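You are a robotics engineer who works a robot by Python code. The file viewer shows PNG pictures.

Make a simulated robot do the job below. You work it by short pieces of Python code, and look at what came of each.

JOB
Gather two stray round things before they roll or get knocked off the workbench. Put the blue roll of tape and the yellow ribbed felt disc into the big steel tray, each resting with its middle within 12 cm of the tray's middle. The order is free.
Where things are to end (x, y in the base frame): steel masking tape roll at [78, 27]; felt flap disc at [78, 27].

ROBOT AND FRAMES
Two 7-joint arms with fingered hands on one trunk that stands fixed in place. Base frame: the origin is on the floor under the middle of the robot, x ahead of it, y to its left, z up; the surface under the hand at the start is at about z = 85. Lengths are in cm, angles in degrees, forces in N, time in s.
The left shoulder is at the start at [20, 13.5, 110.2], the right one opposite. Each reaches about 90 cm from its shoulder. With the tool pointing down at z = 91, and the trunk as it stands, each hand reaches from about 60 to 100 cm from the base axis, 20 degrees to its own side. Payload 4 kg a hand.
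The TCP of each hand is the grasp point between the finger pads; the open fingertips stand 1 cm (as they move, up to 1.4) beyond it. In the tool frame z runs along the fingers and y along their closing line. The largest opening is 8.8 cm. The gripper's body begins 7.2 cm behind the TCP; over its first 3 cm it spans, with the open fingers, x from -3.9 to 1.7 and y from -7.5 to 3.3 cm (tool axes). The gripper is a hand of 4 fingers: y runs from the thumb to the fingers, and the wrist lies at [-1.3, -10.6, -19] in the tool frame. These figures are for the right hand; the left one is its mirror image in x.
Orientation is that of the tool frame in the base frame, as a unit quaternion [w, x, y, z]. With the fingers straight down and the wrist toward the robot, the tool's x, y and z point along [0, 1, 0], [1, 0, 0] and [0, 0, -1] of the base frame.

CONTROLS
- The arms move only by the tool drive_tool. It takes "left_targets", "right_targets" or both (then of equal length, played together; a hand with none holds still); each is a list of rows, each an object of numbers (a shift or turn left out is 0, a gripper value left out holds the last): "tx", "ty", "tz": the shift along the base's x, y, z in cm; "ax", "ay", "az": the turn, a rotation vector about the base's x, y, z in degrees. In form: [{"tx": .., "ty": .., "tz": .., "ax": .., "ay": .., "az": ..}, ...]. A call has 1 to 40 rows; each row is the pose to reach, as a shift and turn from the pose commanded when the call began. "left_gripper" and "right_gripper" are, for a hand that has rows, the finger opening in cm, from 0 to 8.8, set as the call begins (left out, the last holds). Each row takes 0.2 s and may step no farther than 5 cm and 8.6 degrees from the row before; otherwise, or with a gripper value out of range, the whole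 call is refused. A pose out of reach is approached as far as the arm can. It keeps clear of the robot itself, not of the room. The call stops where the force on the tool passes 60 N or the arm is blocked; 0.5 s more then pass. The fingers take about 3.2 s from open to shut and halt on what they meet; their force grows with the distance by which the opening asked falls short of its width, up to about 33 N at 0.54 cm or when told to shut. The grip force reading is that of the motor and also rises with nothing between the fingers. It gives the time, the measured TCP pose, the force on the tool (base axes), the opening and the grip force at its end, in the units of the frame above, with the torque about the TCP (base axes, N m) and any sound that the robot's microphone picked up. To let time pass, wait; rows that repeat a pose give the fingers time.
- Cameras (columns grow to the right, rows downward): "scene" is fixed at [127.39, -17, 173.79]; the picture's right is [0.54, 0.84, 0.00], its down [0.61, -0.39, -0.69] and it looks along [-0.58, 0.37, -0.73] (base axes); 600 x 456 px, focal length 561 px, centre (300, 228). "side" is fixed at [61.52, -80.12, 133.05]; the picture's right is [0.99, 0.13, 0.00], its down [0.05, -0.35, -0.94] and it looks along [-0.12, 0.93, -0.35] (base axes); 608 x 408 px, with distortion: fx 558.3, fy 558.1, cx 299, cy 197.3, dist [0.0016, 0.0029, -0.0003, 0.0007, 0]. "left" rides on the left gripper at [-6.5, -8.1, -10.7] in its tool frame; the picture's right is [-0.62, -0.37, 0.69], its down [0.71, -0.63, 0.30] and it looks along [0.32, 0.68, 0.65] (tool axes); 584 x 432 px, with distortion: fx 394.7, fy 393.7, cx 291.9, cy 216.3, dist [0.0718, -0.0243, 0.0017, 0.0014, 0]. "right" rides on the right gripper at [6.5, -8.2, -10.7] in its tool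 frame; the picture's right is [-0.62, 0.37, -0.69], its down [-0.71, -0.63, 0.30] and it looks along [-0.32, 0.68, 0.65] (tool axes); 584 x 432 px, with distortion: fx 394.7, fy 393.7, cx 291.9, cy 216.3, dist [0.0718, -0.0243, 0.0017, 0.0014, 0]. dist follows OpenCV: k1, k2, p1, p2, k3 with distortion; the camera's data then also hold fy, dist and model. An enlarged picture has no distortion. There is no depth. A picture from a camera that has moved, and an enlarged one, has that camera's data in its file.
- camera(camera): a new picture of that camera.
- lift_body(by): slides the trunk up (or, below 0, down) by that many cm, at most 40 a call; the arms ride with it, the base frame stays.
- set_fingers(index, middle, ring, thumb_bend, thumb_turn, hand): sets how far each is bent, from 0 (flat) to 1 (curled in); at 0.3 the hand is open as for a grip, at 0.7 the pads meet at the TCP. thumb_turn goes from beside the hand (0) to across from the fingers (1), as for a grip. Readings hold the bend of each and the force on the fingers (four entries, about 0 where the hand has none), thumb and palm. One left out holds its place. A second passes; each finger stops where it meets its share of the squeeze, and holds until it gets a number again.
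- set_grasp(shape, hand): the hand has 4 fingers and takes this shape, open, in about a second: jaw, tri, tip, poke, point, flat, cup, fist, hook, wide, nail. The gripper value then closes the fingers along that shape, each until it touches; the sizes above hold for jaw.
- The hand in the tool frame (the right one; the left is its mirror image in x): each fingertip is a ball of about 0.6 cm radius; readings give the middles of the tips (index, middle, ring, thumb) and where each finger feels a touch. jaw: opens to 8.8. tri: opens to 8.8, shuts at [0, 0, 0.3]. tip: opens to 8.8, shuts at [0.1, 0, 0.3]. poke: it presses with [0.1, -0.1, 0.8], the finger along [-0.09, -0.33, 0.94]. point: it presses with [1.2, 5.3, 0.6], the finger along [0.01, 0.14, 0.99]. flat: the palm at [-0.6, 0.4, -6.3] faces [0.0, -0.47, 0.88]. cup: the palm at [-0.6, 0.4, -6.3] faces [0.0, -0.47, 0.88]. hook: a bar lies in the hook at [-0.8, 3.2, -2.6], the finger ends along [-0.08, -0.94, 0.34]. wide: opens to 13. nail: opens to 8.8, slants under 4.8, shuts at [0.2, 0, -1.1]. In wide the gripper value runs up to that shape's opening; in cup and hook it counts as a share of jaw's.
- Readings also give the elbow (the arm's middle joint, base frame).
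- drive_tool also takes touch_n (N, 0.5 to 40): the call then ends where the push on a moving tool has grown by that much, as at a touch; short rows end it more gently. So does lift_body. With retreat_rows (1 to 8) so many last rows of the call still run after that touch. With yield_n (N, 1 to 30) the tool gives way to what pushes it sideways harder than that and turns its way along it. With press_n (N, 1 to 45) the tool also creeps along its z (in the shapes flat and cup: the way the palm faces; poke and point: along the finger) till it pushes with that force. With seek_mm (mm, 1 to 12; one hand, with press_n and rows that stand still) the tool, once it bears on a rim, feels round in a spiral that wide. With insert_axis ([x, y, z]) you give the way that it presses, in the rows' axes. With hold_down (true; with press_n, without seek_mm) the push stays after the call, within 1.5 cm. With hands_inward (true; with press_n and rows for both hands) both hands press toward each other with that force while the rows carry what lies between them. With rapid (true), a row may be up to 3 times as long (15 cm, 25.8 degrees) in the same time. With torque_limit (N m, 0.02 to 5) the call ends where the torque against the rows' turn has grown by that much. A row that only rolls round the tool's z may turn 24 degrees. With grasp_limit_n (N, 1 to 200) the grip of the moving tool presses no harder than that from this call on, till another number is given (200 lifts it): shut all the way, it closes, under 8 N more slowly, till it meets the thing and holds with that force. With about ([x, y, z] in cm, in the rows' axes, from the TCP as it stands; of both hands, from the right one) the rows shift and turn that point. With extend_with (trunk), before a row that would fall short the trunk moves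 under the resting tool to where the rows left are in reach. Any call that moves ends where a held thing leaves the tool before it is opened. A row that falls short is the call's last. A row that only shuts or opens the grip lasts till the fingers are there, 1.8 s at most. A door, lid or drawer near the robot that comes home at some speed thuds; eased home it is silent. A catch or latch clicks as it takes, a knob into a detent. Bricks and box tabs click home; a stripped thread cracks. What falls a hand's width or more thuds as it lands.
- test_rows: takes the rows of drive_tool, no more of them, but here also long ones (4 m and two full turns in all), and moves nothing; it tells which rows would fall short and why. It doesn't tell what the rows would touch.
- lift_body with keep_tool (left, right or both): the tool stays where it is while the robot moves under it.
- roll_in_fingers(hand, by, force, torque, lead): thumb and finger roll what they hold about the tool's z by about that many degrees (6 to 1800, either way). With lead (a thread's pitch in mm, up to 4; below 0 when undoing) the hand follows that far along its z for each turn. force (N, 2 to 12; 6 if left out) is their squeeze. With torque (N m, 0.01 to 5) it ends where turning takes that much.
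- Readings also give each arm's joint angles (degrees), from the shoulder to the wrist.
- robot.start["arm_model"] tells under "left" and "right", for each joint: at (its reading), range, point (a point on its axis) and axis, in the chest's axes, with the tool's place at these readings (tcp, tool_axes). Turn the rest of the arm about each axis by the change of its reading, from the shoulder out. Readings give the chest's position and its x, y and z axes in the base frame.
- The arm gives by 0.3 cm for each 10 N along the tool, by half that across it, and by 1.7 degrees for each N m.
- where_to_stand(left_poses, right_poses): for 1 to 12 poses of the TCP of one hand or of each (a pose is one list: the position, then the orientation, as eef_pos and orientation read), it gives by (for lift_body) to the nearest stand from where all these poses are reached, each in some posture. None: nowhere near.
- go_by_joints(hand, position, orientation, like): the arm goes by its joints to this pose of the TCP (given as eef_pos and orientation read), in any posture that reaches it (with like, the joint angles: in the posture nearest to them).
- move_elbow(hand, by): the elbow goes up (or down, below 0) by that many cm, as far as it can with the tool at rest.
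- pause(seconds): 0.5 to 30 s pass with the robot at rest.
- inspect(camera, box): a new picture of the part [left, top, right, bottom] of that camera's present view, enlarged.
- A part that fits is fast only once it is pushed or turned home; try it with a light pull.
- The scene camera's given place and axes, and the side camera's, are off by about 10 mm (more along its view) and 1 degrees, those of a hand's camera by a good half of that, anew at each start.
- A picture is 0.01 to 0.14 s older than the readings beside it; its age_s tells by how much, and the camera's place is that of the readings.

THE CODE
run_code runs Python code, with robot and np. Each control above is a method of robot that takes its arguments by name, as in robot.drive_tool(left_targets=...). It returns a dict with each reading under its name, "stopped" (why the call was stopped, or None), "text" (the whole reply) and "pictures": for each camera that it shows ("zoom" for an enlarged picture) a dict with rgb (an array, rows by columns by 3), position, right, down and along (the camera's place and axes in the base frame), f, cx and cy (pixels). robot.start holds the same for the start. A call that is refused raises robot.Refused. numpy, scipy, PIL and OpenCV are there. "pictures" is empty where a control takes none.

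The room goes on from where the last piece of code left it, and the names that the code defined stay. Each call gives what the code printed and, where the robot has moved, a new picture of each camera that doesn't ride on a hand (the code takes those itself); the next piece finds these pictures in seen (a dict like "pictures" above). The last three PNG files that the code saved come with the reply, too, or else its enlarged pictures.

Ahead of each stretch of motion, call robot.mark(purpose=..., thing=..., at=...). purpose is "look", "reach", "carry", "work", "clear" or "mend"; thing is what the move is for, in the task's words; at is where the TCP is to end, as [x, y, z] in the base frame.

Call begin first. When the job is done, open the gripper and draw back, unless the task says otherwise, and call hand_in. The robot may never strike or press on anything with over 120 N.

Request:
begin()

```text
The code runs in /workdir/runs/start0.
clock: 0.0
left_eef_pos: [54.8, 35.71, 115.02]
left_orientation: [0.0, 0.707, 0.707, 0.0]
left_contact_force: [-0.4, -0.2, 0.1]
left_moment: [-0.03, -0.01, 0.01]
left_opening: 8.76
left_gripper_force: 0.1
left_shape: jaw
left_bend: [0.3, 0.3, 0.3, 0.3, 0.97]
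left_finger forces: [0.1, 0.1, 0.0, 0.0, 0.0, 0.0]
left_fingertips: [[-0.46, 4.86, 0.26], [0.93, 5.04, 0.3], [2.28, 4.99, -0.03], [0.0, -4.95, 0.09]]
left_joint angles: [38.3, 0.2, -5.9, 118.6, 40.5, 40.3, -71.0]
left_elbow: [22.79, 16.38, 146.34]
right_eef_pos: [51.08, -6.66, 110.94]
right_orientation: [-0.001, 0.707, 0.707, 0.0]
right_contact_force: [0.0, 0.9, 1.2]
right_moment: [0.01, -0.02, 0.02]
right_opening: 8.77
right_gripper_force: 0.0
right_shape: jaw
right_bend: [0.3, 0.3, 0.3, 0.3, 0.97]
right_finger forces: [0.1, 0.1, 0.0, 0.0, 0.0, 0.0]
right_fingertips: [[0.53, 4.89, 0.21], [-0.86, 5.05, 0.29], [-2.29, 5.03, -0.01], [-0.01, -4.99, 0.09]]
right_joint angles: [9.1, -18.1, 19.5, 142.7, -2.9, 18.1, 13.9]
right_elbow: [12.53, -10.96, 145.43]
trunk travel left (down, up): [-55.7, 21.3]
chest position: [20.07, 0.0, 109.99]
chest axes: [[1.0, 0.0, -0.001], [0.0, 1.0, -0.0002], [0.001, 0.0002, 1.0]]
at 0 s; pictures: scene, side
```

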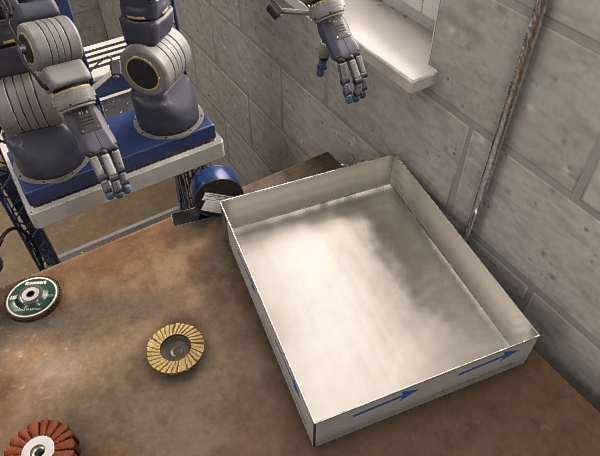

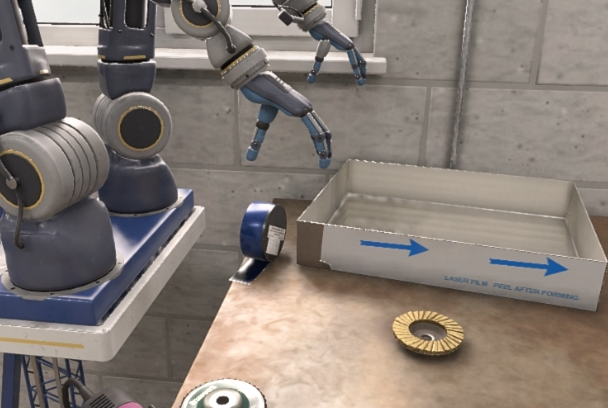

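```python
from PIL import Image
import json
print(robot.start.keys())
for k,p in robot.start['pictures'].items():
    print(k,{a:b for a,b in p.items() if a!='rgb'})
print(robot.start['arm_model'])
def zoom(cam,box,name):
    r=robot.inspect(camera=cam,box=box)
    p=r['pictures']['zoom']
    Image.fromarray(p['rgb']).save(name)
    print(name,p['rgb'].shape,{a:b for a,b in p.items() if a!='rgb'})
    return p
z1=zoom('scene',[160,145,270,240],'z1.png')
z2=zoom('side',[210,185,320,295],'z2.png')
z3=zoom('scene',[125,305,225,395],'z3.png')
```

```text
dict_keys(['stopped', 'text', 'clock', 'left_eef_pos', 'left_orientation', 'left_contact_force', 'left_moment', 'left_opening', 'left_gripper_force', 'left_shape', 'left_bend', 'left_finger forces', 'left_fingertips', 'left_joint angles', 'left_elbow', 'right_eef_pos', 'right_orientation', 'right_contact_force', 'right_moment', 'right_opening', 'right_gripper_force', 'right_shape', 'right_bend', 'right_finger forces', 'right_fingertips', 'right_joint angles', 'right_elbow', 'trunk travel left (down, up)', 'chest position', 'chest axes', 'pictures', 'arm_model'])
scene {'position': array([127.39, -17.  , 173.79]), 'right': array([0.5394, 0.842 , 0.    ]), 'down': array([ 0.6112, -0.3916, -0.6878]), 'along': array([-0.5792,  0.371 , -0.7259]), 'f': 560.8, 'cx': 300.0, 'cy': 228.0, 'age_s': 0.085}
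right {'position': array([ 42.97,  -0.25, 121.69]), 'right': array([ 0.3704, -0.6197,  0.6919]), 'down': array([-0.63  , -0.715 , -0.3032]), 'along': array([ 0.6826, -0.3235, -0.6553]), 'f': 394.7, 'cx': 291.9, 'cy': 216.3, 'fy': 393.7, 'dist': array([ 0.0718, -0.0243,  0.0017,  0.0014,  0.    ]), 'model': 'radial', 'age_s': 0.084}
left {'position': array([ 46.61,  29.27, 125.57]), 'right': array([-0.3684, -0.6197, -0.6931]), 'down': array([-0.6304,  0.7144, -0.3037]), 'along': array([ 0.6833,  0.3251, -0.6538]), 'f': 394.7, 'cx': 291.9, 'cy': 216.3, 'fy': 393.7, 'dist': array([ 0.0718, -0.0243,  0.0017,  0.0014,  0.    ]), 'model': 'radial', 'age_s': 0.085}
side {'position': array([ 61.52, -80.12, 133.05]), 'right': array([0.9912, 0.1324, 0.    ]), 'down': array([ 0.0469, -0.351 , -0.9352]), 'along': array([-0.1238,  0.927 , -0.3541]), 'f': 558.3, 'cx': 299.0, 'cy': 197.3, 'fy': 558.1, 'dist': array([ 0.0016,  0.0029, -0.0003,  0.0007,  0.    ]), 'model': 'radial', 'age_s': 0.082}
{'left': {'at': [38.35, 0.22, -5.92, 118.61, 40.53, 40.31, -70.98], 'range': [[-124.0, 124.0], [-84.0, 118.0], [-147.0, 147.0], [2.0, 147.0], [-164.0, 164.0], [-115.0, 115.0], [-172.0, 172.0]], 'point': [[-0.1, 13.48, -14.95], [-0.11, 13.48, 0.05], [-0.09, 13.5, 10.86], [2.61, 16.14, 36.08], [10.31, 23.64, 34.4], [23.95, 36.93, 23.94], [28.16, 36.93, 18.35]], 'axis': [[-0.001, -0.0002, 1.0], [-0.6204, 0.7843, -0.0005], [-0.002, -0.0022, -1.0], [-0.698, 0.7161, -0.0002], [-0.6277, -0.6117, 0.4815], [-0.7545, 0.3259, -0.5696], [-0.6026, -0.0001, 0.7981]], 'slides': [False, False, False, False, False, False, False], 'tcp': [34.56, 35.68, 4.97], 'tool_axes': [[0.0, 1.0, 0.0001], [1.0, 0.0, 0.0009], [0.0009, 0.0001, -1.0]]}, 'right': {'at': [9.07, -18.11, 19.47, 142.68, -2.92, 18.06, 13.93], 'range':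 [[-124.0, 124.0], [-84.0, 118.0], [-147.0, 147.0], [2.0, 147.0], [-164.0, 164.0], [-115.0, 115.0], [-172.0, 172.0]], 'point': [[-0.1, -13.52, -14.95], [-0.11, -13.52, 0.05], [-3.44, -12.99, 10.32], [-7.74, -11.07, 35.38], [2.64, -9.64, 32.47], [20.31, -8.01, 19.92], [24.53, -8.0, 14.34]], 'axis': [[0.001, 0.0002, -1.0], [0.1576, 0.9875, 0.0004], [-0.3078, 0.0488, 0.9502], [-0.1642, 0.981, -0.1036], [0.813, 0.0751, -0.5773], [-0.1924, 0.9706, -0.1446], [0.6026, 0.0005, -0.798]], 'slides': [False, False, False, False, False, False, False], 'tcp': [30.92, -6.73, 0.95], 'tool_axes': [[-0.0002, 1.0, 0.0005], [1.0, 0.0002, 0.001], [0.001, 0.0005, -1.0]]}}
z1.png (456, 600, 3) {'position': array([127.39, -17.  , 173.79]), 'right': array([0.5394, 0.842 , 0.    ]), 'down': array([ 0.6112, -0.3916, -0.6878]), 'along': array([-0.5792,  0.371 , -0.7259]), 'f': 2691.9, 'cx': 708.0, 'cy': 398.4, 'age_s': 0.085}
z2.png (410, 608, 3) {'position': array([ 61.52, -80.12, 133.05]), 'right': array([0.9912, 0.1324, 0.    ]), 'down': array([ 0.0469, -0.351 , -0.9352]), 'along': array([-0.1238,  0.927 , -0.3541]), 'f': 2078.1, 'cx': 430.6, 'cy': 45.7, 'age_s': 0.082}
z3.png (456, 600, 3) {'position': array([127.39, -17.  , 173.79]), 'right': array([0.5394, 0.842 , 0.    ]), 'down': array([ 0.6112, -0.3916, -0.6878]), 'along': array([-0.5792,  0.371 , -0.7259]), 'f': 2841.4, 'cx': 933.3, 'cy': -390.1, 'age_s': 0.085}
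at 0 s; pictures: z1.png, z2.png, z3.png
```

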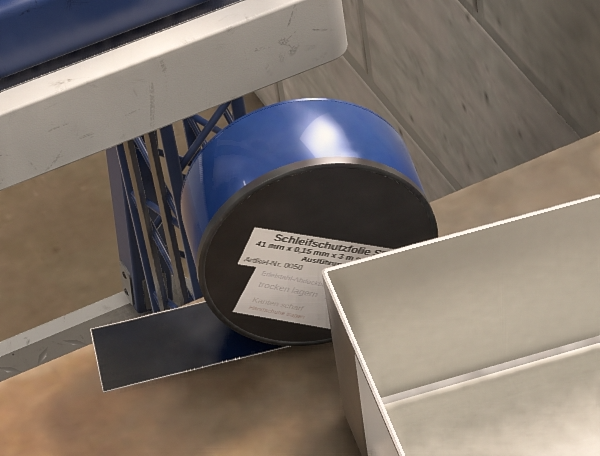

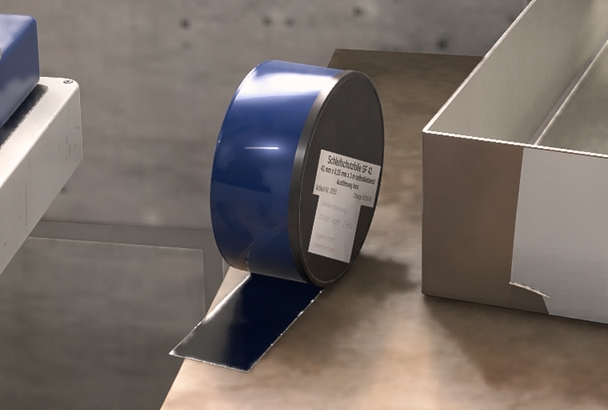

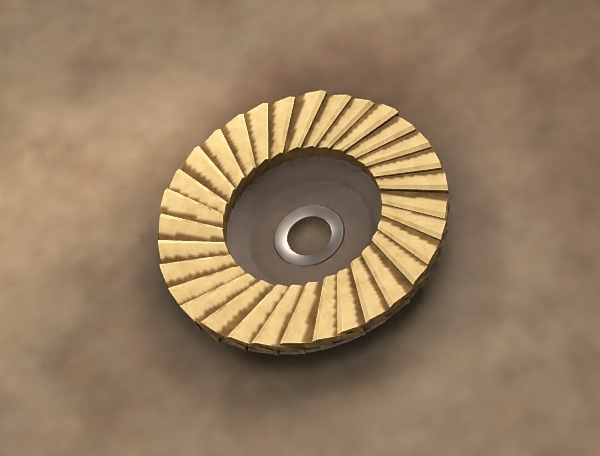

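```python
z4=zoom('side',[375,295,485,370],'z4.png')
L0=robot.camera(camera='left')['pictures']['left'];Image.fromarray(L0['rgb']).save('l0.png')
R0=robot.camera(camera='right')['pictures']['right'];Image.fromarray(R0['rgb']).save('r0.png')
```

```text
z4.png (410, 608, 3) {'position': array([ 61.52, -80.12, 133.05]), 'right': array([0.9912, 0.1324, 0.    ]), 'down': array([ 0.0469, -0.351 , -0.9352]), 'along': array([-0.1238,  0.927 , -0.3541]), 'f': 3044.1, 'cx': -409.8, 'cy': -532.6, 'age_s': 0.082}
at 0 s; pictures: z4.png, l0.png, r0.png
```

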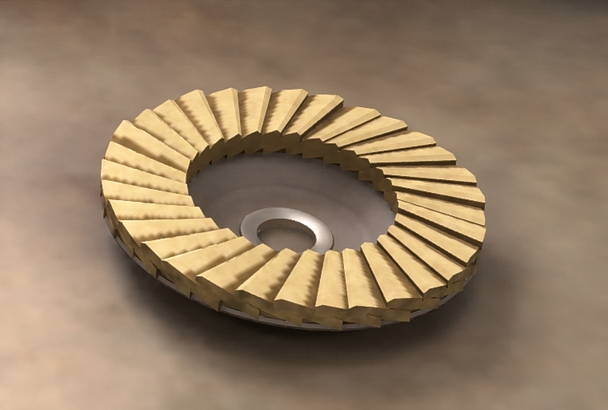

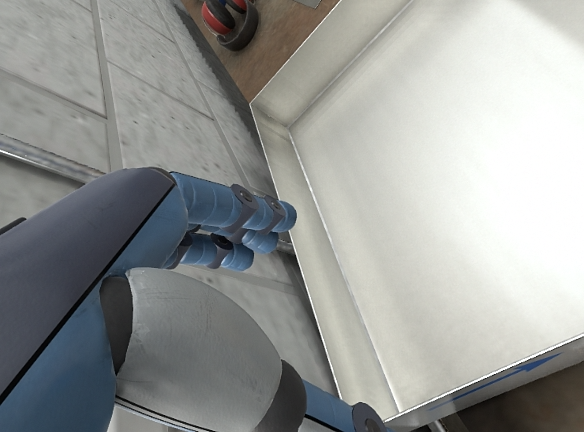

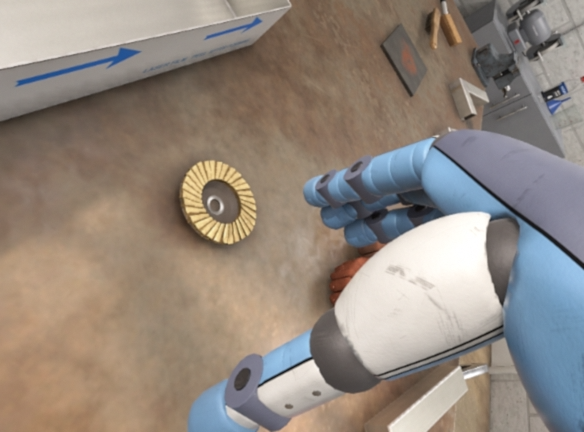

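```python
import cv2
from scipy.spatial.transform import Rotation as Rot
def ray(p,u,v):
    if 'dist' in p and p['dist'] is not None:
        K=np.array([[p['f'],0,p['cx']],[0,p.get('fy',p['f']),p['cy']],[0,0,1]])
        x,y=cv2.undistortPoints(np.array([[[u,v]]],float),K,np.array(p['dist'],float))[0,0]
    else:
        x,y=(u-p['cx'])/p['f'],(v-p['cy'])/p['f']
    d=x*np.array(p['right'])+y*np.array(p['down'])+np.array(p['along'])
    return np.array(p['position'],float),d/np.linalg.norm(d)
def onz(p,u,v,z):
    o,d=ray(p,u,v);return o+d*(z-o[2])/d[2]
def tri(*obs):
    A=np.zeros((3,3));b=np.zeros(3);rs=[ray(*o) for o in obs]
    for o,d in rs:
        M=np.eye(3)-np.outer(d,d);A+=M;b+=M@o
    X=np.linalg.solve(A,b)
    return X.round(2),[round(float(np.linalg.norm(np.cross(X-o,d))),2) for o,d in rs]
def proj(p,X):
    X=np.atleast_2d(X)-np.array(p['position'])
    c=np.stack([X@p['right'],X@p['down'],X@p['along']],1)
    K=np.array([[p['f'],0,p['cx']],[0,p.get('fy',p['f']),p['cy']],[0,0,1]])
    return cv2.projectPoints(c,np.zeros(3),np.zeros(3),K,np.array(p.get('dist',np.zeros(5)),float))[0][:,0]
z5=zoom('right',[160,150,280,255],'z5.png')
z6=zoom('side',[220,20,400,180],'z6.png')
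z7=zoom('scene',[290,20,400,115],'z7.png')
S0=robot.start['pictures']['scene'];D0=robot.start['pictures']['side']
print('hub',tri((z3,309,236),(z4,287,235),(R0,215,206)))
print('tray near right top',tri((z1,325,270),(z2,424,131)))
print('tray far right top',tri((S0,314,423),(D0,606,262),(R0,290,4)))
print('tray far left top',tri((S0,539,336),(D0,573,181),(L0,250,104)))
print('tray near left top',tri((S0,393,155),(D0,349,160)))
print('tail',tri((z1,91,329),(z2,170,353)),tri((z1,103,391),(z2,248,371)))
```

```text
z5.png (436, 584, 3) {'position': array([ 42.97,  -0.25, 121.69]), 'right': array([ 0.3704, -0.6197,  0.6919]), 'down': array([-0.63  , -0.715 , -0.3032]), 'along': array([ 0.6826, -0.3235, -0.6553]), 'f': 1638.3, 'cx': 588.7, 'cy': 275.5, 'age_s': 0.084}
z6.png (410, 608, 3) {'position': array([ 61.52, -80.12, 133.05]), 'right': array([0.9912, 0.1324, 0.    ]), 'down': array([ 0.0469, -0.351 , -0.9352]), 'along': array([-0.1238,  0.927 , -0.3541]), 'f': 1429.4, 'cx': 275.8, 'cy': 453.9, 'age_s': 0.082}
z7.png (456, 600, 3) {'position': array([127.39, -17.  , 173.79]), 'right': array([0.5394, 0.842 , 0.    ]), 'down': array([ 0.6112, -0.3916, -0.6878]), 'along': array([-0.5792,  0.371 , -0.7259]), 'f': 2691.9, 'cx': 84.0, 'cy': 998.4, 'age_s': 0.085}
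hub (array([71.17, -8.11, 85.38]), [1.2, 1.03, 0.92])
tray near right top (array([48.24, 14.2 , 92.94]), [0.57, 0.57])
tray far right top (array([98.46,  3.38, 93.8 ]), [0.84, 0.91, 0.72])
tray far left top (array([105.78,  42.58,  93.47]), [1.32, 0.45, 1.05])
tray near left top (array([55.83, 53.85, 92.93]), [0.6, 0.6])
tail (array([36.81,  6.68, 83.75]), [0.56, 0.56]) (array([40.91,  5.47, 83.78]), [0.6, 0.6])
at 0 s; pictures: z5.png, z6.png, z7.png
```

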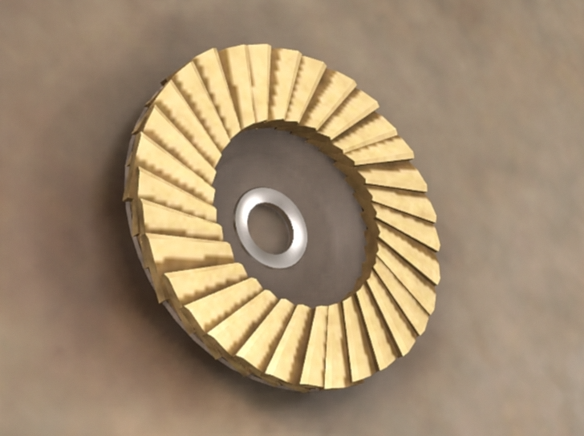

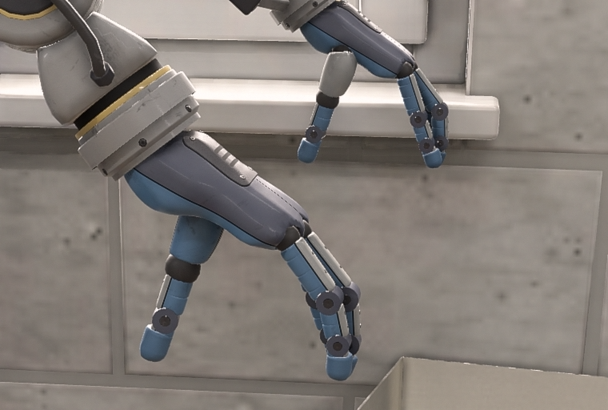

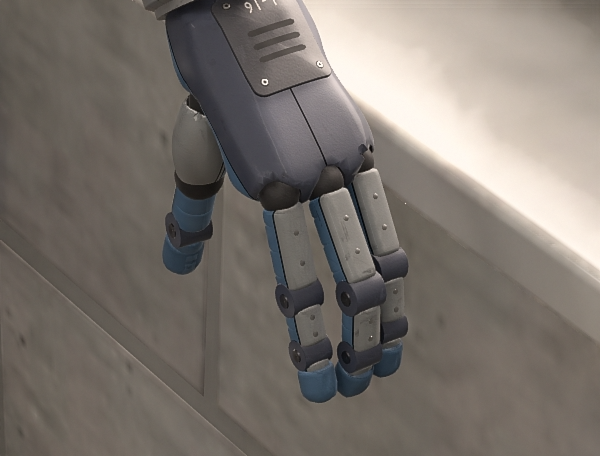

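```python
def Rm(q): return Rot.from_quat([q[1],q[2],q[3],q[0]]).as_matrix()
def tips(r,h): return np.array(r[h+'_eef_pos'])+np.array(r[h+'_fingertips'])@Rm(r[h+'_orientation']).T
TL=tips(robot.start,'left');TR=tips(robot.start,'right')
z8=zoom('scene',[70,135,160,205],'z8.png')
def draw(p,pts,name,r=3):
    im=p['rgb'].copy()
    for u in proj(p,pts): cv2.circle(im,(int(round(u[0])),int(round(u[1]))),r,(255,0,0),1)
    Image.fromarray(im).save(name)
draw(z6,np.vstack([TL,TR]),'z6.png');draw(z7,TL,'z7.png');draw(z8,TR,'z8.png')
print(proj(z6,np.vstack([TL,TR])),proj(z7,TL),proj(z8,TR),proj(L0,TL),proj(R0,TR))
```

```text
z8.png (456, 600, 3) {'position': array([127.39, -17.  , 173.79]), 'right': array([0.5394, 0.842 , 0.    ]), 'down': array([ 0.6112, -0.3916, -0.6878]), 'along': array([-0.5792,  0.371 , -0.7259]), 'f': 3653.3, 'cx': 1505.1, 'cy': 605.8, 'age_s': 0.085}
[[444.72193923 158.63343359]
 [447.34776371 156.42532149]
 [447.25257115 149.68444504]
 [322.54620337 153.00178357]
 [355.34033551 354.7912232 ]
 [356.19973335 363.89698483]
 [353.73511548 366.4397556 ]
 [173.54717674 348.33750716]] [[281.94340928 434.44252226]
 [314.56930749 426.13425957]
 [343.14574044 407.05058474]
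 [148.20657911 306.55252826]] [[328.27269636 424.21575739]
 [277.45188888 451.27431018]
 [218.0290533  463.95807095]
 [175.62891266 210.58810445]] [[269.42395255 201.5544175 ]
 [250.96573303 220.98579682]
 [229.22302109 239.8297866 ]
 [370.47988776 423.26455677]] [[311.05247708 201.8127374 ]
 [328.80608087 221.7600794 ]
 [351.18503166 241.51065306]
 [207.86200658 426.72258763]]
at 0 s; pictures: z6.png, z7.png, z8.png
```

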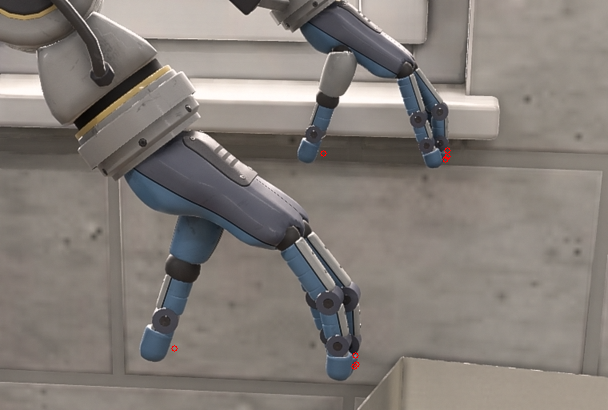

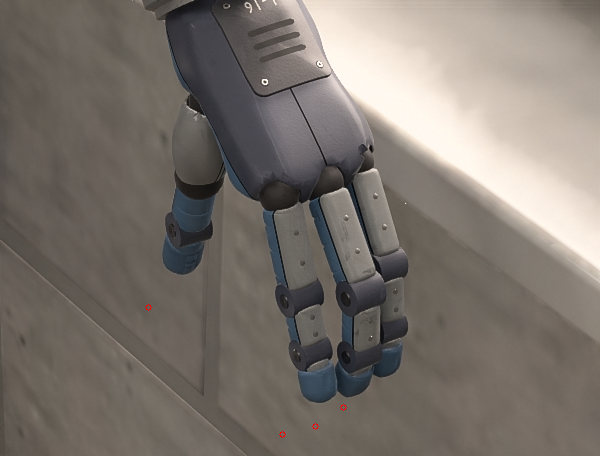

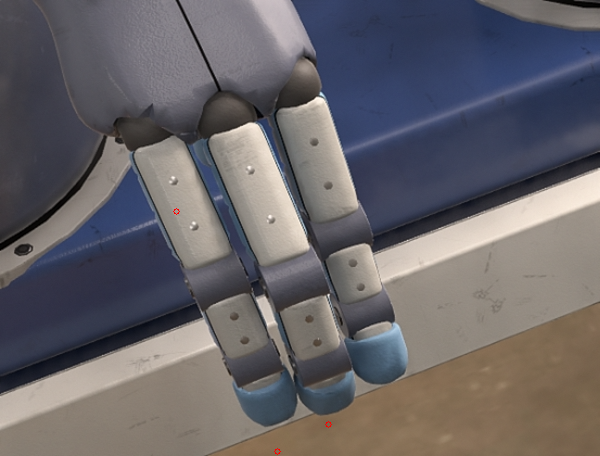

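```python
def zc(cam,u,v,h=25):
    W,H={'scene':(600,456),'side':(608,408)}.get(cam,(584,432))
    u=min(max(u,h),W-h);v=min(max(v,h),H-h)
    return robot.inspect(camera=cam,box=[u-h,v-h,u+h,v+h])['pictures']['zoom']
def sheet(ps,name):
    ims=[cv2.resize(p['rgb'],None,fx=.5,fy=.5,interpolation=cv2.INTER_AREA) for p in ps]
    out=np.zeros((250*((len(ims)+2)//3),960,3),np.uint8)
    for i,im in enumerate(ims):
        out[250*(i//3):250*(i//3)+im.shape[0],320*(i%3):320*(i%3)+im.shape[1]]=im
    Image.fromarray(out).save(name)
A=[zc('scene',314,430),zc('scene',535,340),zc('scene',393,168),zc('left',265,115,35),zc('left',395,410,35),zc('right',270,25,35)]
B=[zc('side',585,262),zc('side',573,185),zc('side',349,165),zc('side',585,305),zc('left',265,235,50),zc('right',335,210,50)]
sheet(A,'a.png');sheet(B,'b.png')
```

```text
at 0 s; pictures: a.png, b.png
```

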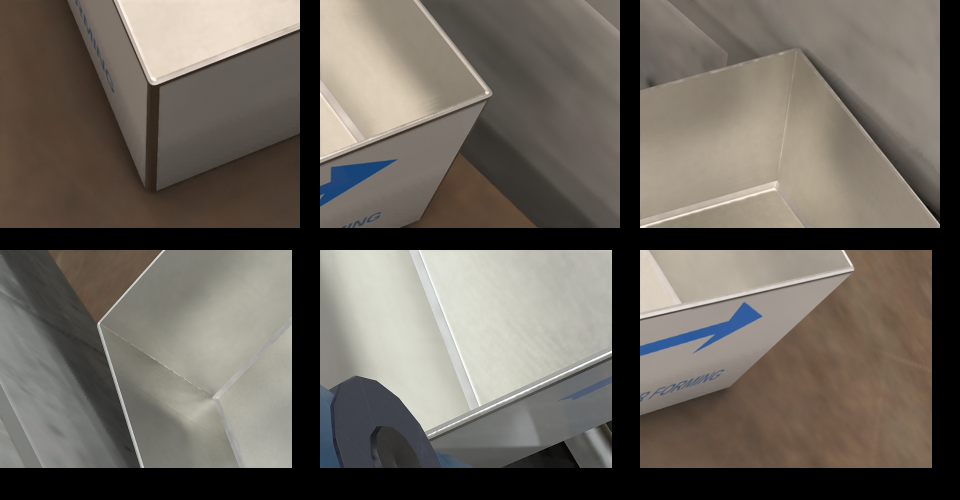

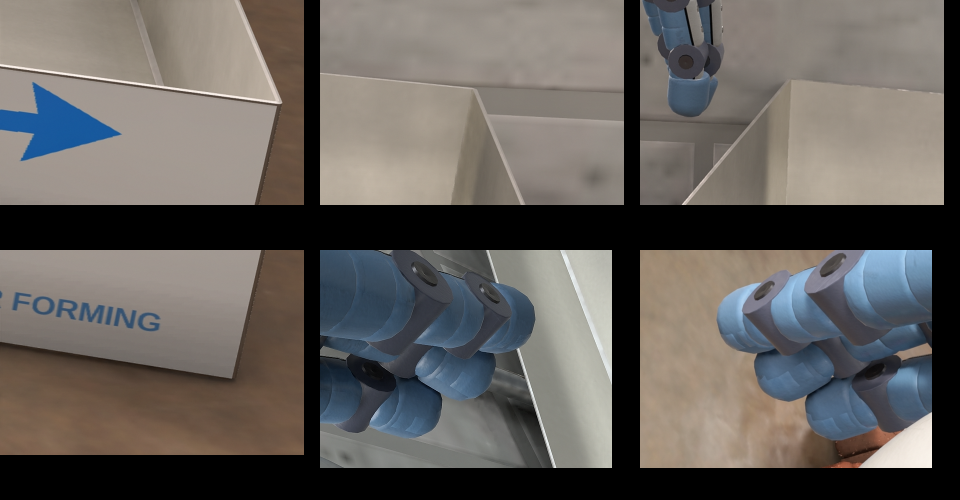

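```python
from scipy.optimize import least_squares
def sp(ps,i,u,v): return (ps[i],2*(u-320*(i%3)),2*(v-250*(i//3)))
obs={ # name: list of (cam,(pic,u,v))
'FRt':[('scene',sp(A,0,153,83)),('side',sp(B,0,280,103)),('right',sp(A,5,852,268))],
'FRb':[('scene',sp(A,0,151,192)),('side',sp(B,3,233,379)),('right',sp(A,5,730,387))],
'FLt':[('scene',sp(A,1,491,94)),('side',sp(B,1,475,89)),('left',sp(A,3,99,324))],
'NLt':[('scene',sp(A,2,799,49)),('side',sp(B,2,791,80))],
'NRt':[('scene',(z1,325,270)),('side',(z2,424,131))],
'hub':[('scene',(z3,309,235)),('side',(z4,287,234)),('right',(z5,271,228))],
't1':[('scene',(z1,91,329)),('side',(z2,170,353))],
't2':[('scene',(z1,103,391)),('side',(z2,248,371))],
'arrow':[('side',sp(B,0,122,134)),('right',sp(A,5,763,316))],
}
known=[('scene',(z7,318,386),TL[0]),('scene',(z7,353,380),TL[1]),('scene',(z7,385,361),TL[2]),('scene',(z7,181,258),TL[3]),
('scene',(z8,380,359),TR[0]),('scene',(z8,327,391),TR[1]),('scene',(z8,268,401),TR[2]),
('side',(z6,433,159),TL[0]),('side',(z6,307,154),TL[3]),('side',(z6,339,368),TR[2]),('side',(z6,153,349),TR[3]),
('left',sp(B,4,506,318),TL[0]),('left',sp(B,4,466,372),TL[1]),('left',sp(B,4,412,409),TL[2]),
('right',sp(B,5,746,320),TR[0]),('right',sp(B,5,784,372),TR[1]),('right',sp(B,5,835,410),TR[2])]
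cams=['scene','side','left','right'];names=list(obs)
def corr(p,c):
    q=dict(p);M=np.stack([p['right'],p['down'],p['along']],1)
    q['position']=np.array(p['position'])+M@c[:3]
    M2=M@Rot.from_rotvec(np.radians(c[3:])).as_matrix()
    q['right'],q['down'],q['along']=M2.T
    return q
def res(x):
    C=dict(zip(cams,x[:24].reshape(4,6)));P=dict(zip(names,x[24:-2].reshape(-1,3)));zt,zr=x[-2:]
    r=[]
    for c in cams:
        s=1 if c in('scene','side') else .6
        r+=list(C[c]/(s*np.array([.7,.7,1.2,.7,.7,.7])))
    for n in names:
        for c,(p,u,v) in obs[n]:
            o,d=ray(corr(p,C[c]),u,v);r+=list(np.cross(P[n]-o,d)/.07)
    for c,(p,u,v),X in known:
        o,d=ray(corr(p,C[c]),u,v);r+=list(np.cross(X-o,d)/.15)
    r+=[(P[n][2]-zr)/.05 for n in('FRt','FLt','NLt','NRt')]
    r+=[(P[n][2]-zt)/.1 for n in('FRb','t1','t2')]
    r+=list((P['FRt']-P['FRb'])[:2]/.1)
    r+=list((P['FRt']+P['NLt']-P['FLt']-P['NRt'])[:2]/.1)
    r+=[((P['FRt']-P['NRt'])@(P['NLt']-P['NRt']))/50/.1]
    return np.array(r)
x0=np.concatenate([np.zeros(24)]+[tri(*[o for c,o in obs[n]])[0] for n in names]+[[85,93]])
s=least_squares(res,x0);print(s.cost,len(s.fun))
C=dict(zip(cams,s.x[:24].reshape(4,6)));P=dict(zip(names,s.x[24:-2].reshape(-1,3)))
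np.set_printoptions(precision=2,suppress=True)
print(C);print(P);print(s.x[-2:])
print((P['FRt']+P['NLt'])/2)
print(np.sqrt(np.diag(np.linalg.inv(s.jac.T@s.jac)))[24:])
```

```text
11.732424735941846 153
{'scene': array([-0.6 ,  0.33,  0.3 , -0.77, -0.42, -0.01]), 'side': array([ 0.34,  0.01,  1.09,  0.13,  0.46, -0.34]), 'left': array([-0.57, -0.73,  0.48,  0.06, -0.13,  0.03]), 'right': array([-0.22,  0.34,  0.16, -0.06,  0.05,  0.18])}
{'FRt': array([98.85,  2.44, 93.89]), 'FRb': array([98.87,  2.4 , 85.18]), 'FLt': array([106.26,  41.48,  93.91]), 'NLt': array([57.5 , 50.72, 93.9 ]), 'NRt': array([50.09, 11.7 , 93.9 ]), 'hub': array([71.73, -8.87, 85.43]), 't1': array([39.25,  4.16, 85.18]), 't2': array([43.17,  3.04, 85.18]), 'arrow': array([93.89,  3.25, 91.79])}
[85.18 93.9 ]
[78.18 26.58 93.89]
[0.14 0.12 0.11 0.14 0.13 0.13 0.14 0.18 0.12 0.12 0.17 0.11 0.1  0.11
 0.11 0.11 0.11 0.13 0.13 0.15 0.14 0.12 0.14 0.13 0.15 0.14 0.13 0.13
 0.11]
at 0 s; pictures: none, as the robot has not moved
```

```python
z1c,z3c=corr(z1,C['scene']),corr(z3,C['scene']);z2c,z4c=corr(z2,C['side']),corr(z4,C['side']);z5c=corr(z5,C['right'])
S0c,D0c=corr(S0,C['scene']),corr(D0,C['side'])
def circ(c,n,r,N=200):
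    n=np.array(n,float);n/=np.linalg.norm(n);a=np.cross(n,[0.1,1,0.05]);a/=np.linalg.norm(a);b=np.cross(n,a)
    t=np.linspace(0,2*np.pi,N);return np.array(c)+r*(np.outer(np.cos(t),a)+np.outer(np.sin(t),b))
def fitc(sets,c0,n0,r0):
    def f(x):
        n=x[3:6]/np.linalg.norm(x[3:6]);r=[np.linalg.norm(x[3:6])-1]
        for p,pts in sets:
            pr=proj(p,circ(x[:3],n,x[6],1500))
            for u in pts:
                r.append(cv2.pointPolygonTest(pr.astype(np.float32),(float(u[0]),float(u[1])),True))
        return r
    s=least_squares(f,[*c0,*n0,r0],diff_step=None,jac='3-point',x_scale=1) if False else least_squares(f,[*c0,*n0,r0],jac=lambda x:np.array([(np.array(f(x+e*2e-3))-np.array(f(x-e*2e-3)))/4e-3 for e in np.eye(7)]).T)
    print(s.x,np.abs(s.fun).mean());return s.x
roll=fitc([(z1c,[(198,270),(210,228),(245,186),(290,164),(335,158),(385,167),(420,191),(437,228),(208,306),(240,335),(285,345),(320,343)]),
           (z2c,[(352,70),(372,82),(383,120),(382,170),(368,230),(345,275),(322,289),(300,270),(291,225),(296,165),(312,112),(332,82)])],[45,12,90],[1,-.3,0],5)
dout=fitc([(z3c,[(158,241),(163,191),(199,146),(243,113),(295,96),(350,95),(398,110),(431,147),(447,190),(441,240),(412,287),(361,334),(312,343),(253,343),(196,321),(168,289)]),
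 (z4c,[(100,180),(112,141),(150,108),(200,89),(270,86),(340,95),(405,122),(455,155),(484,200),(478,250),(447,285),(385,307),(315,307),(240,294),(165,262),(115,220)]),
 (z5c,[(216,48),(270,43),(325,65),(378,103),(413,157),(436,220),(436,310),(403,356),(350,386),(300,383),(245,368),(195,337),(150,265),(137,195),(143,130),(170,80)])],[71.7,-8.9,87],[0,0,1],5)
din=fitc([(z3c,[(223,228),(234,188),(268,160),(315,147),(360,161),(381,195),(373,240),(338,272),(290,285),(245,272)]),
 (z4c,[(187,182),(205,150),(260,132),(320,140),(375,165),(398,205),(380,242),(325,251),(255,243),(205,217)]),
 (z5c,[(215,185),(230,140),(270,120),(320,131),(365,180),(379,235),(365,285),(330,305),(280,298),(235,260)])],[71.7,-8.9,87],[0,0,1],3)
print('bench edge',onz(z2c,160,408,85.18),onz(z2c,228,268,85.18),onz(z2c,335,49,85.18),onz(z1c,0,383,85.18),onz(z1c,598,131,85.18))
print('green',onz(S0c,31,297,86.5),'red',onz(S0c,38,452,87))
```

```text
[45.73 13.19 90.44  0.96 -0.26  0.02  5.41] 0.8376454480675913
[71.73 -8.88 86.75 -0.01 -0.01  0.99  5.02] 1.6815340082594994
[71.75 -8.9  86.78 -0.   -0.01  0.98  2.74] 0.8970663144293037
bench edge [40.01 -0.73 85.18] [40.01 13.12 85.18] [40.04 44.73 85.18] [40.2  -0.65 85.18] [40.14 30.61 85.18]
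green [ 46.69 -27.57  86.5 ] red [ 77.38 -34.17  87.  ]
at 0 s; pictures: none, as the robot has not moved
```

```python
R_down=np.array([[0,1,0],[1,0,0],[0,0,-1]],float).T
def ori(yaw=0,pitch=0,roll_=0):
    # yaw about base z; pitch about the hand's lateral axis; roll about the closing line
    return Rot.from_euler('ZYX',[yaw,pitch,roll_],degrees=True).as_matrix()@R_down
def quat(M):
    q=Rot.from_matrix(M).as_quat();return [float(q[3]),*map(float,q[:3])]
state=robot.start
def row(h,pos,M,st=None):
    st=st or state
    d=np.array(pos)-np.array(st[h+'_eef_pos']);a=np.degrees(Rot.from_matrix(M@Rm(st[h+'_orientation']).T).as_rotvec())
    return dict(zip(['tx','ty','tz','ax','ay','az'],map(float,[*d,*a])))
for h in('left','right'):
  for pitch,rl in[(0,0),(10,0),(0,25),(0,-25),(0,45),(0,-45)]:
    M=ori(-15.5,pitch,rl);pos=[43.7,13.8,92.5]
    w=robot.where_to_stand(**{h+'_poses':[pos+quat(M)]})
    t=robot.test_rows(**{h+'_targets':[row(h,[43.7,13.8,102],M),row(h,pos,M)]})
    print(h,pitch,rl,'|',w['text'],'|',t['text'])
print(tri((z2c,79,82),(z1c,345,0)))
```

```text
left 0 0 | by: -30.0 | left hand would fall short: row 1, 2 (row 1: joint 4 at its end (1 is at the shoulder); short by 11.1 cm and 6.0 degrees; the last pose is in reach with the trunk moved by -25.0 cm; with extend_with the robot looks for a place from which the rows are in reach)
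left fingertips at the last pose, as now bent (base frame): [[48.2, 12.0, 92.3], [48.6, 13.3, 92.2], [49.0, 14.7, 92.5], [38.8, 15.1, 92.4]]
left 10 0 | by: -20.0 | left hand would fall short: row 1, 2 (row 1: joint 4 at its end (1 is at the shoulder); short by 8.7 cm and 5.0 degrees; the last pose is in reach with the trunk moved by -20.0 cm; with extend_with the robot looks for a place from which the rows are in reach)
left fingertips at the last pose, as now bent (base frame): [[48.1, 12.0, 91.5], [48.5, 13.4, 91.4], [48.9, 14.7, 91.7], [38.8, 15.1, 93.3]]
left 0 25 | by: -30.0 | left hand would fall short: row 1, 2 (row 1: joint 4 at its end (1 is at the shoulder); short by 14.1 cm and 15.0 degrees; the last pose is in reach with the trunk moved by -25.0 cm; with extend_with the robot looks for a place from which the rows are in reach)
left fingertips at the last pose, as now bent (base frame): [[48.2, 12.1, 92.1], [48.6, 13.4, 92.6], [48.9, 14.5, 93.5], [38.8, 15.2, 92.4]]
left 0 -25 | by: -20.0 | left hand would fall short: row 1, 2 (row 1: joint 4 at its end (1 is at the shoulder); short by 7.5 cm and 8.0 degrees; the last pose is in reach with the trunk moved by -20.0 cm; with extend_with the robot looks for a place from which the rows are in reach)
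left fingertips at the last pose, as now bent (base frame): [[48.1, 12.0, 92.5], [48.6, 13.1, 91.9], [48.9, 14.5, 91.5], [38.7, 15.1, 92.4]]
left 0 45 | by: -30.0 | left hand would fall short: row 1, 2 (row 1: joint 4 at its end (1 is at the shoulder); short by 15.8 cm and 27.0 degrees; the last pose is in reach with the trunk moved by -30.0 cm; with extend_with the robot looks for a place from which the rows are in reach)
left fingertips at the last pose, as now bent (base frame): [[48.2, 12.3, 92.0], [48.6, 13.3, 92.9], [48.8, 14.0, 94.1], [38.8, 15.2, 92.4]]
left 0 -45 | by: 10.0 | left hand would fall short: row 1, 2 (row 1: joint 4 at its end (1 is at the shoulder); short by 4.0 cm and 7.0 degrees; the last pose is in reach with the trunk moved by 10.0 cm; with extend_with the robot looks for a place from which the rows are in reach)
left fingertips at the last pose, as now bent (base frame): [[48.2, 12.0, 92.7], [48.5, 12.9, 91.7], [48.8, 14.0, 90.9], [38.7, 15.1, 92.5]]
right 0 0 | by: 0.0 | every row is in reach
right fingertips at the last pose, as now bent (base frame): [[48.5, 12.9, 92.4], [48.2, 11.5, 92.3], [47.9, 10.2, 92.6], [38.8, 15.1, 92.5]]
right 10 0 | by: 0.0 | every row is in reach
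right fingertips at the last pose, as now bent (base frame): [[48.4, 13.0, 91.6], [48.1, 11.6, 91.4], [47.8, 10.2, 91.7], [38.9, 15.1, 93.4]]
right 0 25 | by: -20.0 | right hand would fall short: row 1, 2 (row 1: joint 4 at its end (1 is at the shoulder); short by 17.3 cm and 22.0 degrees; the last pose is in reach with the trunk moved by -15.0 cm; with extend_with the robot looks for a place from which the rows are in reach)
right fingertips at the last pose, as now bent (base frame): [[48.5, 13.0, 92.6], [48.3, 11.7, 92.0], [47.9, 10.4, 91.6], [38.8, 15.1, 92.5]]
right 0 -25 | by: 0.0 | every row is in reach
right fingertips at the last pose, as now bent (base frame): [[48.5, 12.8, 92.2], [48.2, 11.5, 92.7], [47.9, 10.4, 93.6], [38.8, 15.0, 92.5]]
right 0 45 | by: -30.0 | right hand would fall short: row 1, 2 (row 1: joint 4 at its end (1 is at the shoulder); short by 19.2 cm and 39.0 degrees; the last pose is in reach with the trunk moved by -25.0 cm; with extend_with the robot looks for a place from which the rows are in reach)
right fingertips at the last pose, as now bent (base frame): [[48.5, 12.9, 92.8], [48.4, 12.0, 91.8], [48.0, 10.8, 91.0], [38.9, 15.2, 92.5]]
right 0 -45 | by: -10.0 | every row is in reach
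right fingertips at the last pose, as now bent (base frame): [[48.4, 12.6, 92.1], [48.2, 11.6, 93.0], [48.0, 10.9, 94.2], [38.8, 15.0, 92.5]]
(array([30.13, 22.37, 90.7 ]), [0.43, 0.43])
at 0 s; pictures: scene, side
```

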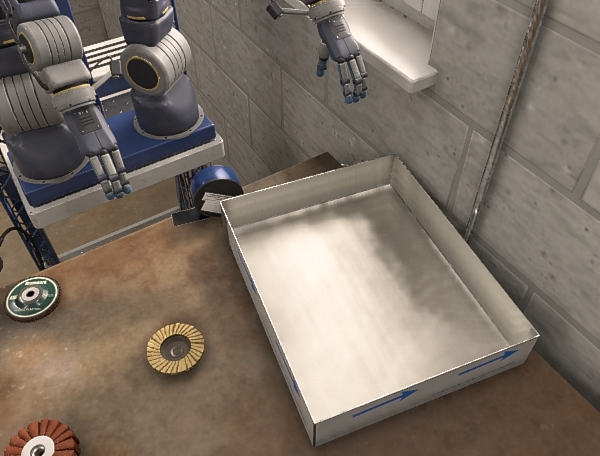

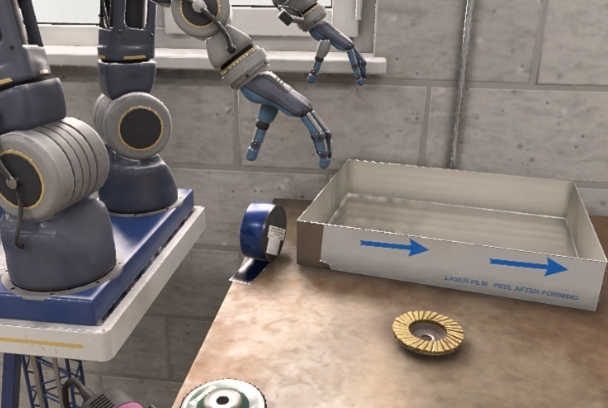

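```python
from scipy.special import comb
cmd={'pos':np.array(state['right_eef_pos'],float),'M':Rm(state['right_orientation'])}
def path(ctrl,M1,step=3.6,start=None,turn=(0,1)):
    """Bezier path from the commanded pose over the control points, eased at both ends"""
    st=start or cmd
    Pn=np.array([st['pos'],*ctrl],float);n=len(Pn)-1;t=np.linspace(0,1,400)[:,None]
    c=sum(comb(n,i)*t**i*(1-t)**(n-i)*Pn[i] for i in range(n+1))
    sarc=np.r_[0,np.cumsum(np.linalg.norm(np.diff(c,axis=0),axis=1))];L=sarc[-1]
    rv=np.degrees(Rot.from_matrix(M1@st['M'].T).as_rotvec())
    for N in range(2,41):
        w=np.minimum(1,np.minimum(np.arange(1,N+1),np.arange(N,0,-1))/2.6);f=np.cumsum(w)/w.sum()
        g=np.clip((f-turn[0])/(turn[1]-turn[0]),0,1)
        if np.diff(np.r_[0,f]).max()*L<=step and np.diff(np.r_[0,g]).max()*np.linalg.norm(rv)<=7: break
    pts=np.stack([np.interp(f*L,sarc,c[:,k]) for k in range(3)],1)
    return [dict(zip(['tx','ty','tz','ax','ay','az'],map(float,[*(p-st['pos']),*(rv*gg)]))) for p,gg in zip(pts,g)]
def show(r):
    print('stopped',r['stopped']);print('\n'.join(l for l in r['text'].split('\n') if not l.startswith(('left','chest axes','trunk'))))
def go(rows,**kw):
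    global state
    r=robot.drive_tool(right_targets=rows,**kw);state=r
    if r['stopped']:
        cmd['pos']=np.array(r['right_eef_pos'],float);cmd['M']=Rm(r['right_orientation'])
    else:
        l=rows[-1];cmd['pos']=cmd['pos']+[l.get(k,0) for k in('tx','ty','tz')]
        cmd['M']=Rot.from_rotvec(np.radians([l.get(k,0) for k in('ax','ay','az')])).as_matrix()@cmd['M']
    show(r);return r
plan=[([71.7,-8.5,86.2],0),([71.7,-5,99],0),([74.5,22.5,99],30),([74.5,22.5,86.5],30),([70,19,102],25),([43.8,14.2,102],-15.5),([43.8,14.2,92.5],-15.5),([43.8,14.2,104],-15.5),([62,17,105],10),([82,30,104],30),([82,30,92.7],30)]
print(robot.test_rows(right_targets=[row('right',p,ori(y)) for p,y in plan])['text'])
robot.mark(purpose='reach',thing='yellow ribbed felt disc',at=[71.7,-8.5,86.2])
r=robot.set_grasp(shape='wide',hand='right');print(r['right_opening'],r['right_fingertips'])
r=go(path([[69,-8.3,106],[71.7,-8.5,99],[71.7,-8.5,91]],ori(0)),right_gripper=11.8)
R1=robot.camera(camera='right')['pictures']['right']
draw(corr(R1,C['right']),np.vstack([circ(dout[:3],[0,0,1],5.03,40),P['hub'],tips(r,'right')]),'r1.png',2)
```

```text
every row is in reach
right fingertips at the last pose, as now bent (base frame): [[85.9, 32.8, 92.6], [86.7, 31.7, 92.5], [87.4, 30.5, 92.8], [77.6, 27.4, 92.7]]
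12.74 [[0.46, 6.91, -1.15], [-0.91, 6.91, -1.13], [-2.36, 6.92, -1.27], [-0.08, -6.99, -1.18]]
stopped None
clock: 4.2
right_eef_pos: [71.75, -8.59, 91.2]
right_orientation: [-0.001, 0.707, 0.707, 0.0]
right_contact_force: [0.4, 0.6, 0.3]
right_moment: [-0.03, 0.0, 0.0]
right_opening: 11.79
right_gripper_force: 0.1
right_shape: wide
right_bend: [0.19, 0.2, 0.17, 0.0, 1.0]
right_finger forces: [0.0, 0.1, 0.0, 0.0, 0.0, 0.0]
right_fingertips: [[0.54, 6.36, -0.69], [-0.88, 6.45, -0.61], [-2.28, 6.62, -0.8], [0.03, -6.45, -0.72]]
right_joint angles: [16.4, 38.6, 26.8, 118.8, -127.8, 20.4, 123.5]
right_elbow: [44.5, -19.05, 136.36]
right joints allow a turn about the tool's z of: [200.0, -340.0]
chest position: [20.11, -0.01, 109.97]
at 4 s; pictures: scene, side, r1.png
```

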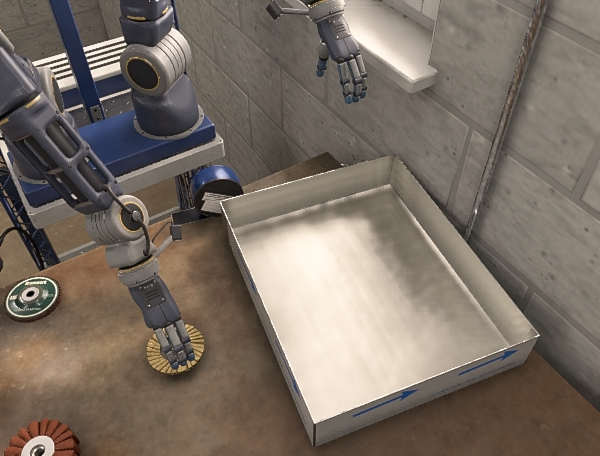

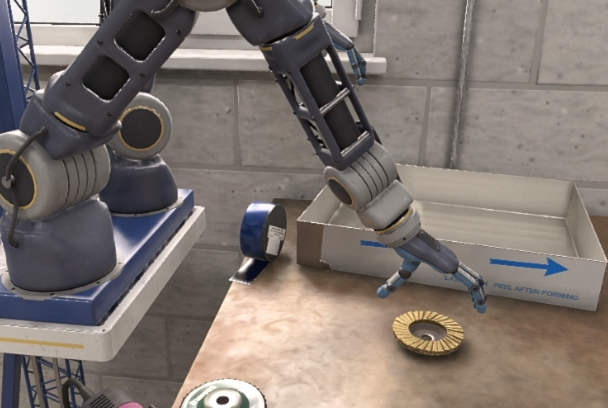

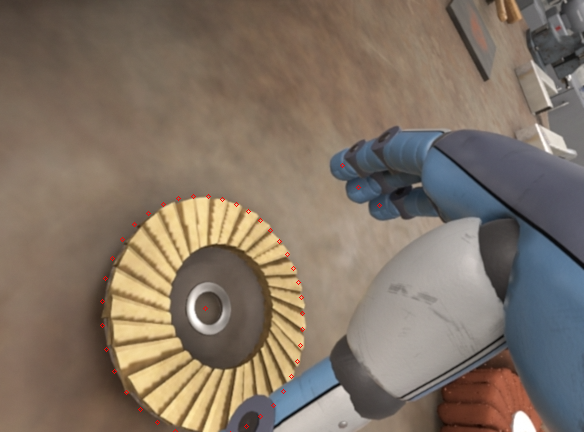

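```python
z=zoom('side',[360,250,510,370],'z.png')
draw(corr(z,C['side']),np.vstack([circ(dout[:3],[0,0,1],5.03,40),tips(state,'right')]),'z.png',2)
```

```text
z.png (410, 608, 3) {'position': array([ 61.52, -80.12, 133.05]), 'right': array([0.99, 0.13, 0.  ]), 'down': array([ 0.05, -0.35, -0.94]), 'along': array([-0.12,  0.93, -0.35]), 'f': 1903.8, 'cx': -159.3, 'cy': -179.7, 'age_s': 0.087}
at 4 s; pictures: z.png
```

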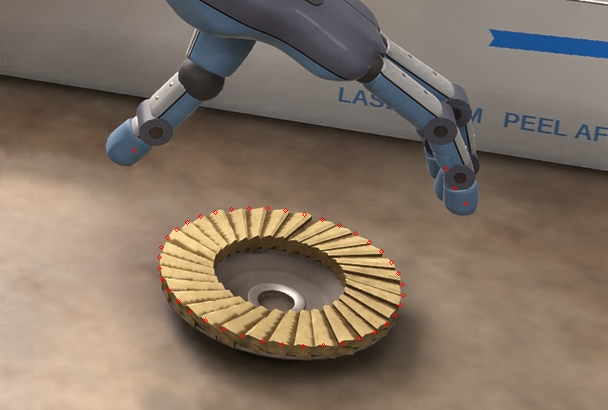

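```python
robot.mark(purpose='reach',thing='yellow ribbed felt disc',at=[70.9,-8.45,85.85])
r=go(path([[71.2,-8.45,88.5],[70.9,-8.45,85.85]],ori(0,3.3),step=1.5),right_gripper=13,touch_n=6,grasp_limit_n=15)
if not r['stopped']:
    r=robot.set_fingers(hand='right',thumb_bend=0.3,thumb_turn=0.97);state=r;show(r)
z=zoom('side',[360,270,510,380],'z.png')
R2=robot.camera(camera='right')['pictures']['right'];Image.fromarray(R2['rgb']).save('r2.png')
print(tips(r,'right'))
```

```text
stopped None
clock: 6.8
right_eef_pos: [70.81, -8.55, 86.0]
right_orientation: [-0.02, 0.706, 0.707, -0.021]
right_contact_force: [0.8, 0.7, 0.2]
right_moment: [-0.02, 0.01, -0.01]
right_opening: 12.98
right_gripper_force: 0.1
right_shape: wide
right_bend: [0.13, 0.15, 0.12, 0.0, 1.0]
right_finger forces: [0.0, 0.0, 0.1, 0.0, 0.0, 0.0]
right_fingertips: [[0.44, 6.99, -1.16], [-0.84, 7.13, -1.16], [-2.22, 7.25, -1.36], [0.03, -7.08, -1.33]]
right_joint angles: [16.2, 45.7, 26.6, 117.6, -131.2, 22.9, 125.3]
right_elbow: [47.48, -19.99, 133.03]
right joints allow a turn about the tool's z of: [200.0, -340.0]
chest position: [20.12, -0.01, 109.97]
stopped None
clock: 7.7
right_eef_pos: [70.79, -8.56, 86.0]
right_orientation: [-0.02, 0.706, 0.707, -0.021]
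right_contact_force: [-0.1, 0.3, 1.1]
right_mean force: [-0.06, -0.13, -0.02]
right_moment: [0.02, 0.03, 0.0]
right_opening: 10.89
right_gripper_force: 0.1
right_shape: fingers
right_bend: [0.13, 0.15, 0.12, 0.27, 0.97]
right_finger forces: [0.0, 0.0, 0.0, 0.0, 0.0, 0.0]
right_fingertips: [[0.44, 6.99, -1.16], [-0.84, 7.13, -1.16], [-2.22, 7.25, -1.36], [0.51, -5.4, -0.08]]
right_joint angles: [16.2, 45.7, 26.6, 117.6, -131.2, 22.9, 125.3]
right_elbow: [47.48, -19.99, 133.03]
chest position: [20.12, -0.01, 109.97]
z.png (410, 608, 3) {'position': array([ 61.52, -80.12, 133.05]), 'right': array([0.99, 0.13, 0.  ]), 'down': array([ 0.05, -0.35, -0.94]), 'along': array([-0.12,  0.93, -0.35]), 'f': 2078.1, 'cx': -201.7, 'cy': -270.8, 'age_s': 0.101}
[[ 77.83  -8.11  86.75]
 [ 77.98  -9.39  86.75]
 [ 78.11 -10.77  86.94]
 [ 65.4   -8.06  86.39]]
at 8 s; pictures: scene, side, z.png, r2.png
```

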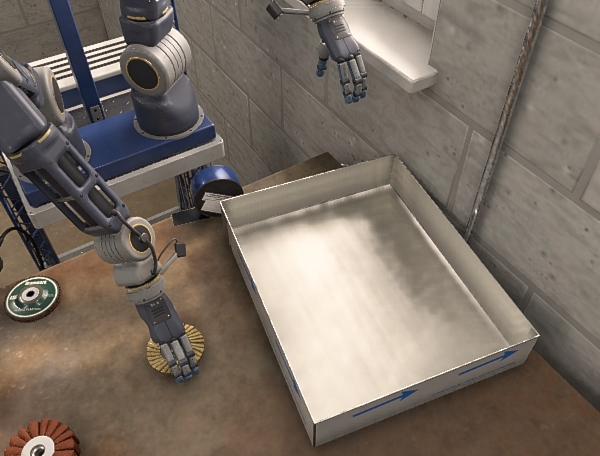

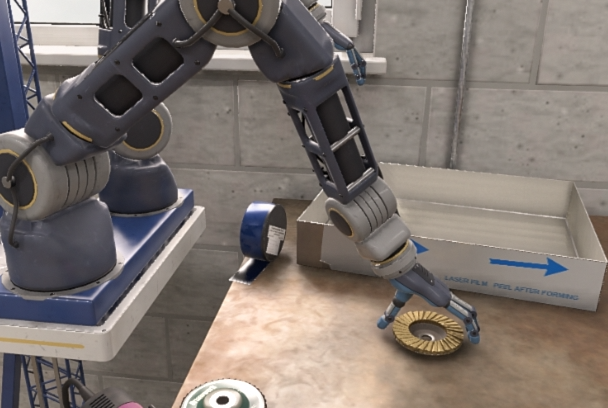

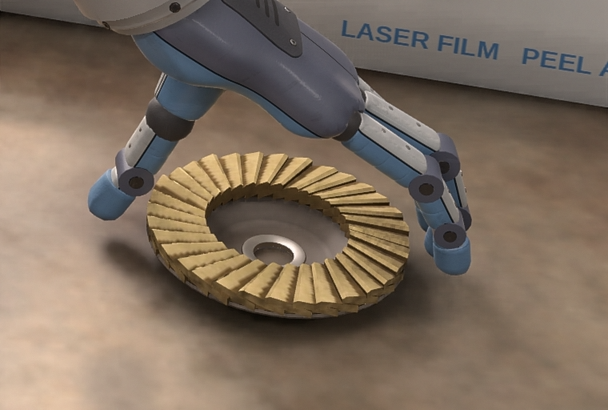

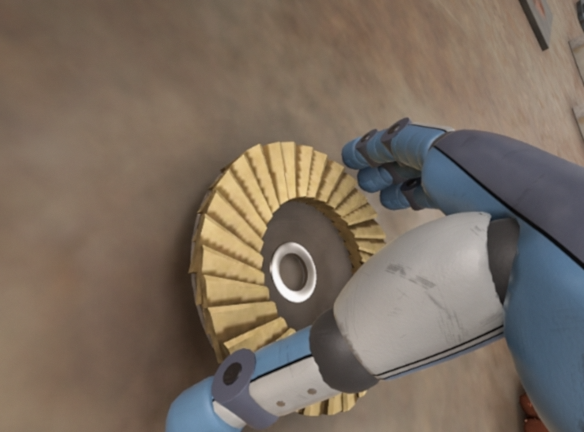

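```python
r=robot.inspect(camera='side',box=[365,295,445,350]);show(r)
z=r['pictures']['zoom']
print(r.keys())
if 'right_fingertips' in r:
    print(r['right_fingertips'],r['right_bend'],tips(r,'right'))
    draw(corr(z,C['side']),np.vstack([circ(dout[:3],[0,0,1],5.03,40),tips(r,'right')]),'z.png',2)
```

```text
stopped None
7.45 times; it has an f, cx and cy of its own
dict_keys(['stopped', 'text', '7.45 times; it has an f, cx and cy of its own', 'pictures'])
at 8 s; pictures: 060_zoom.png
```

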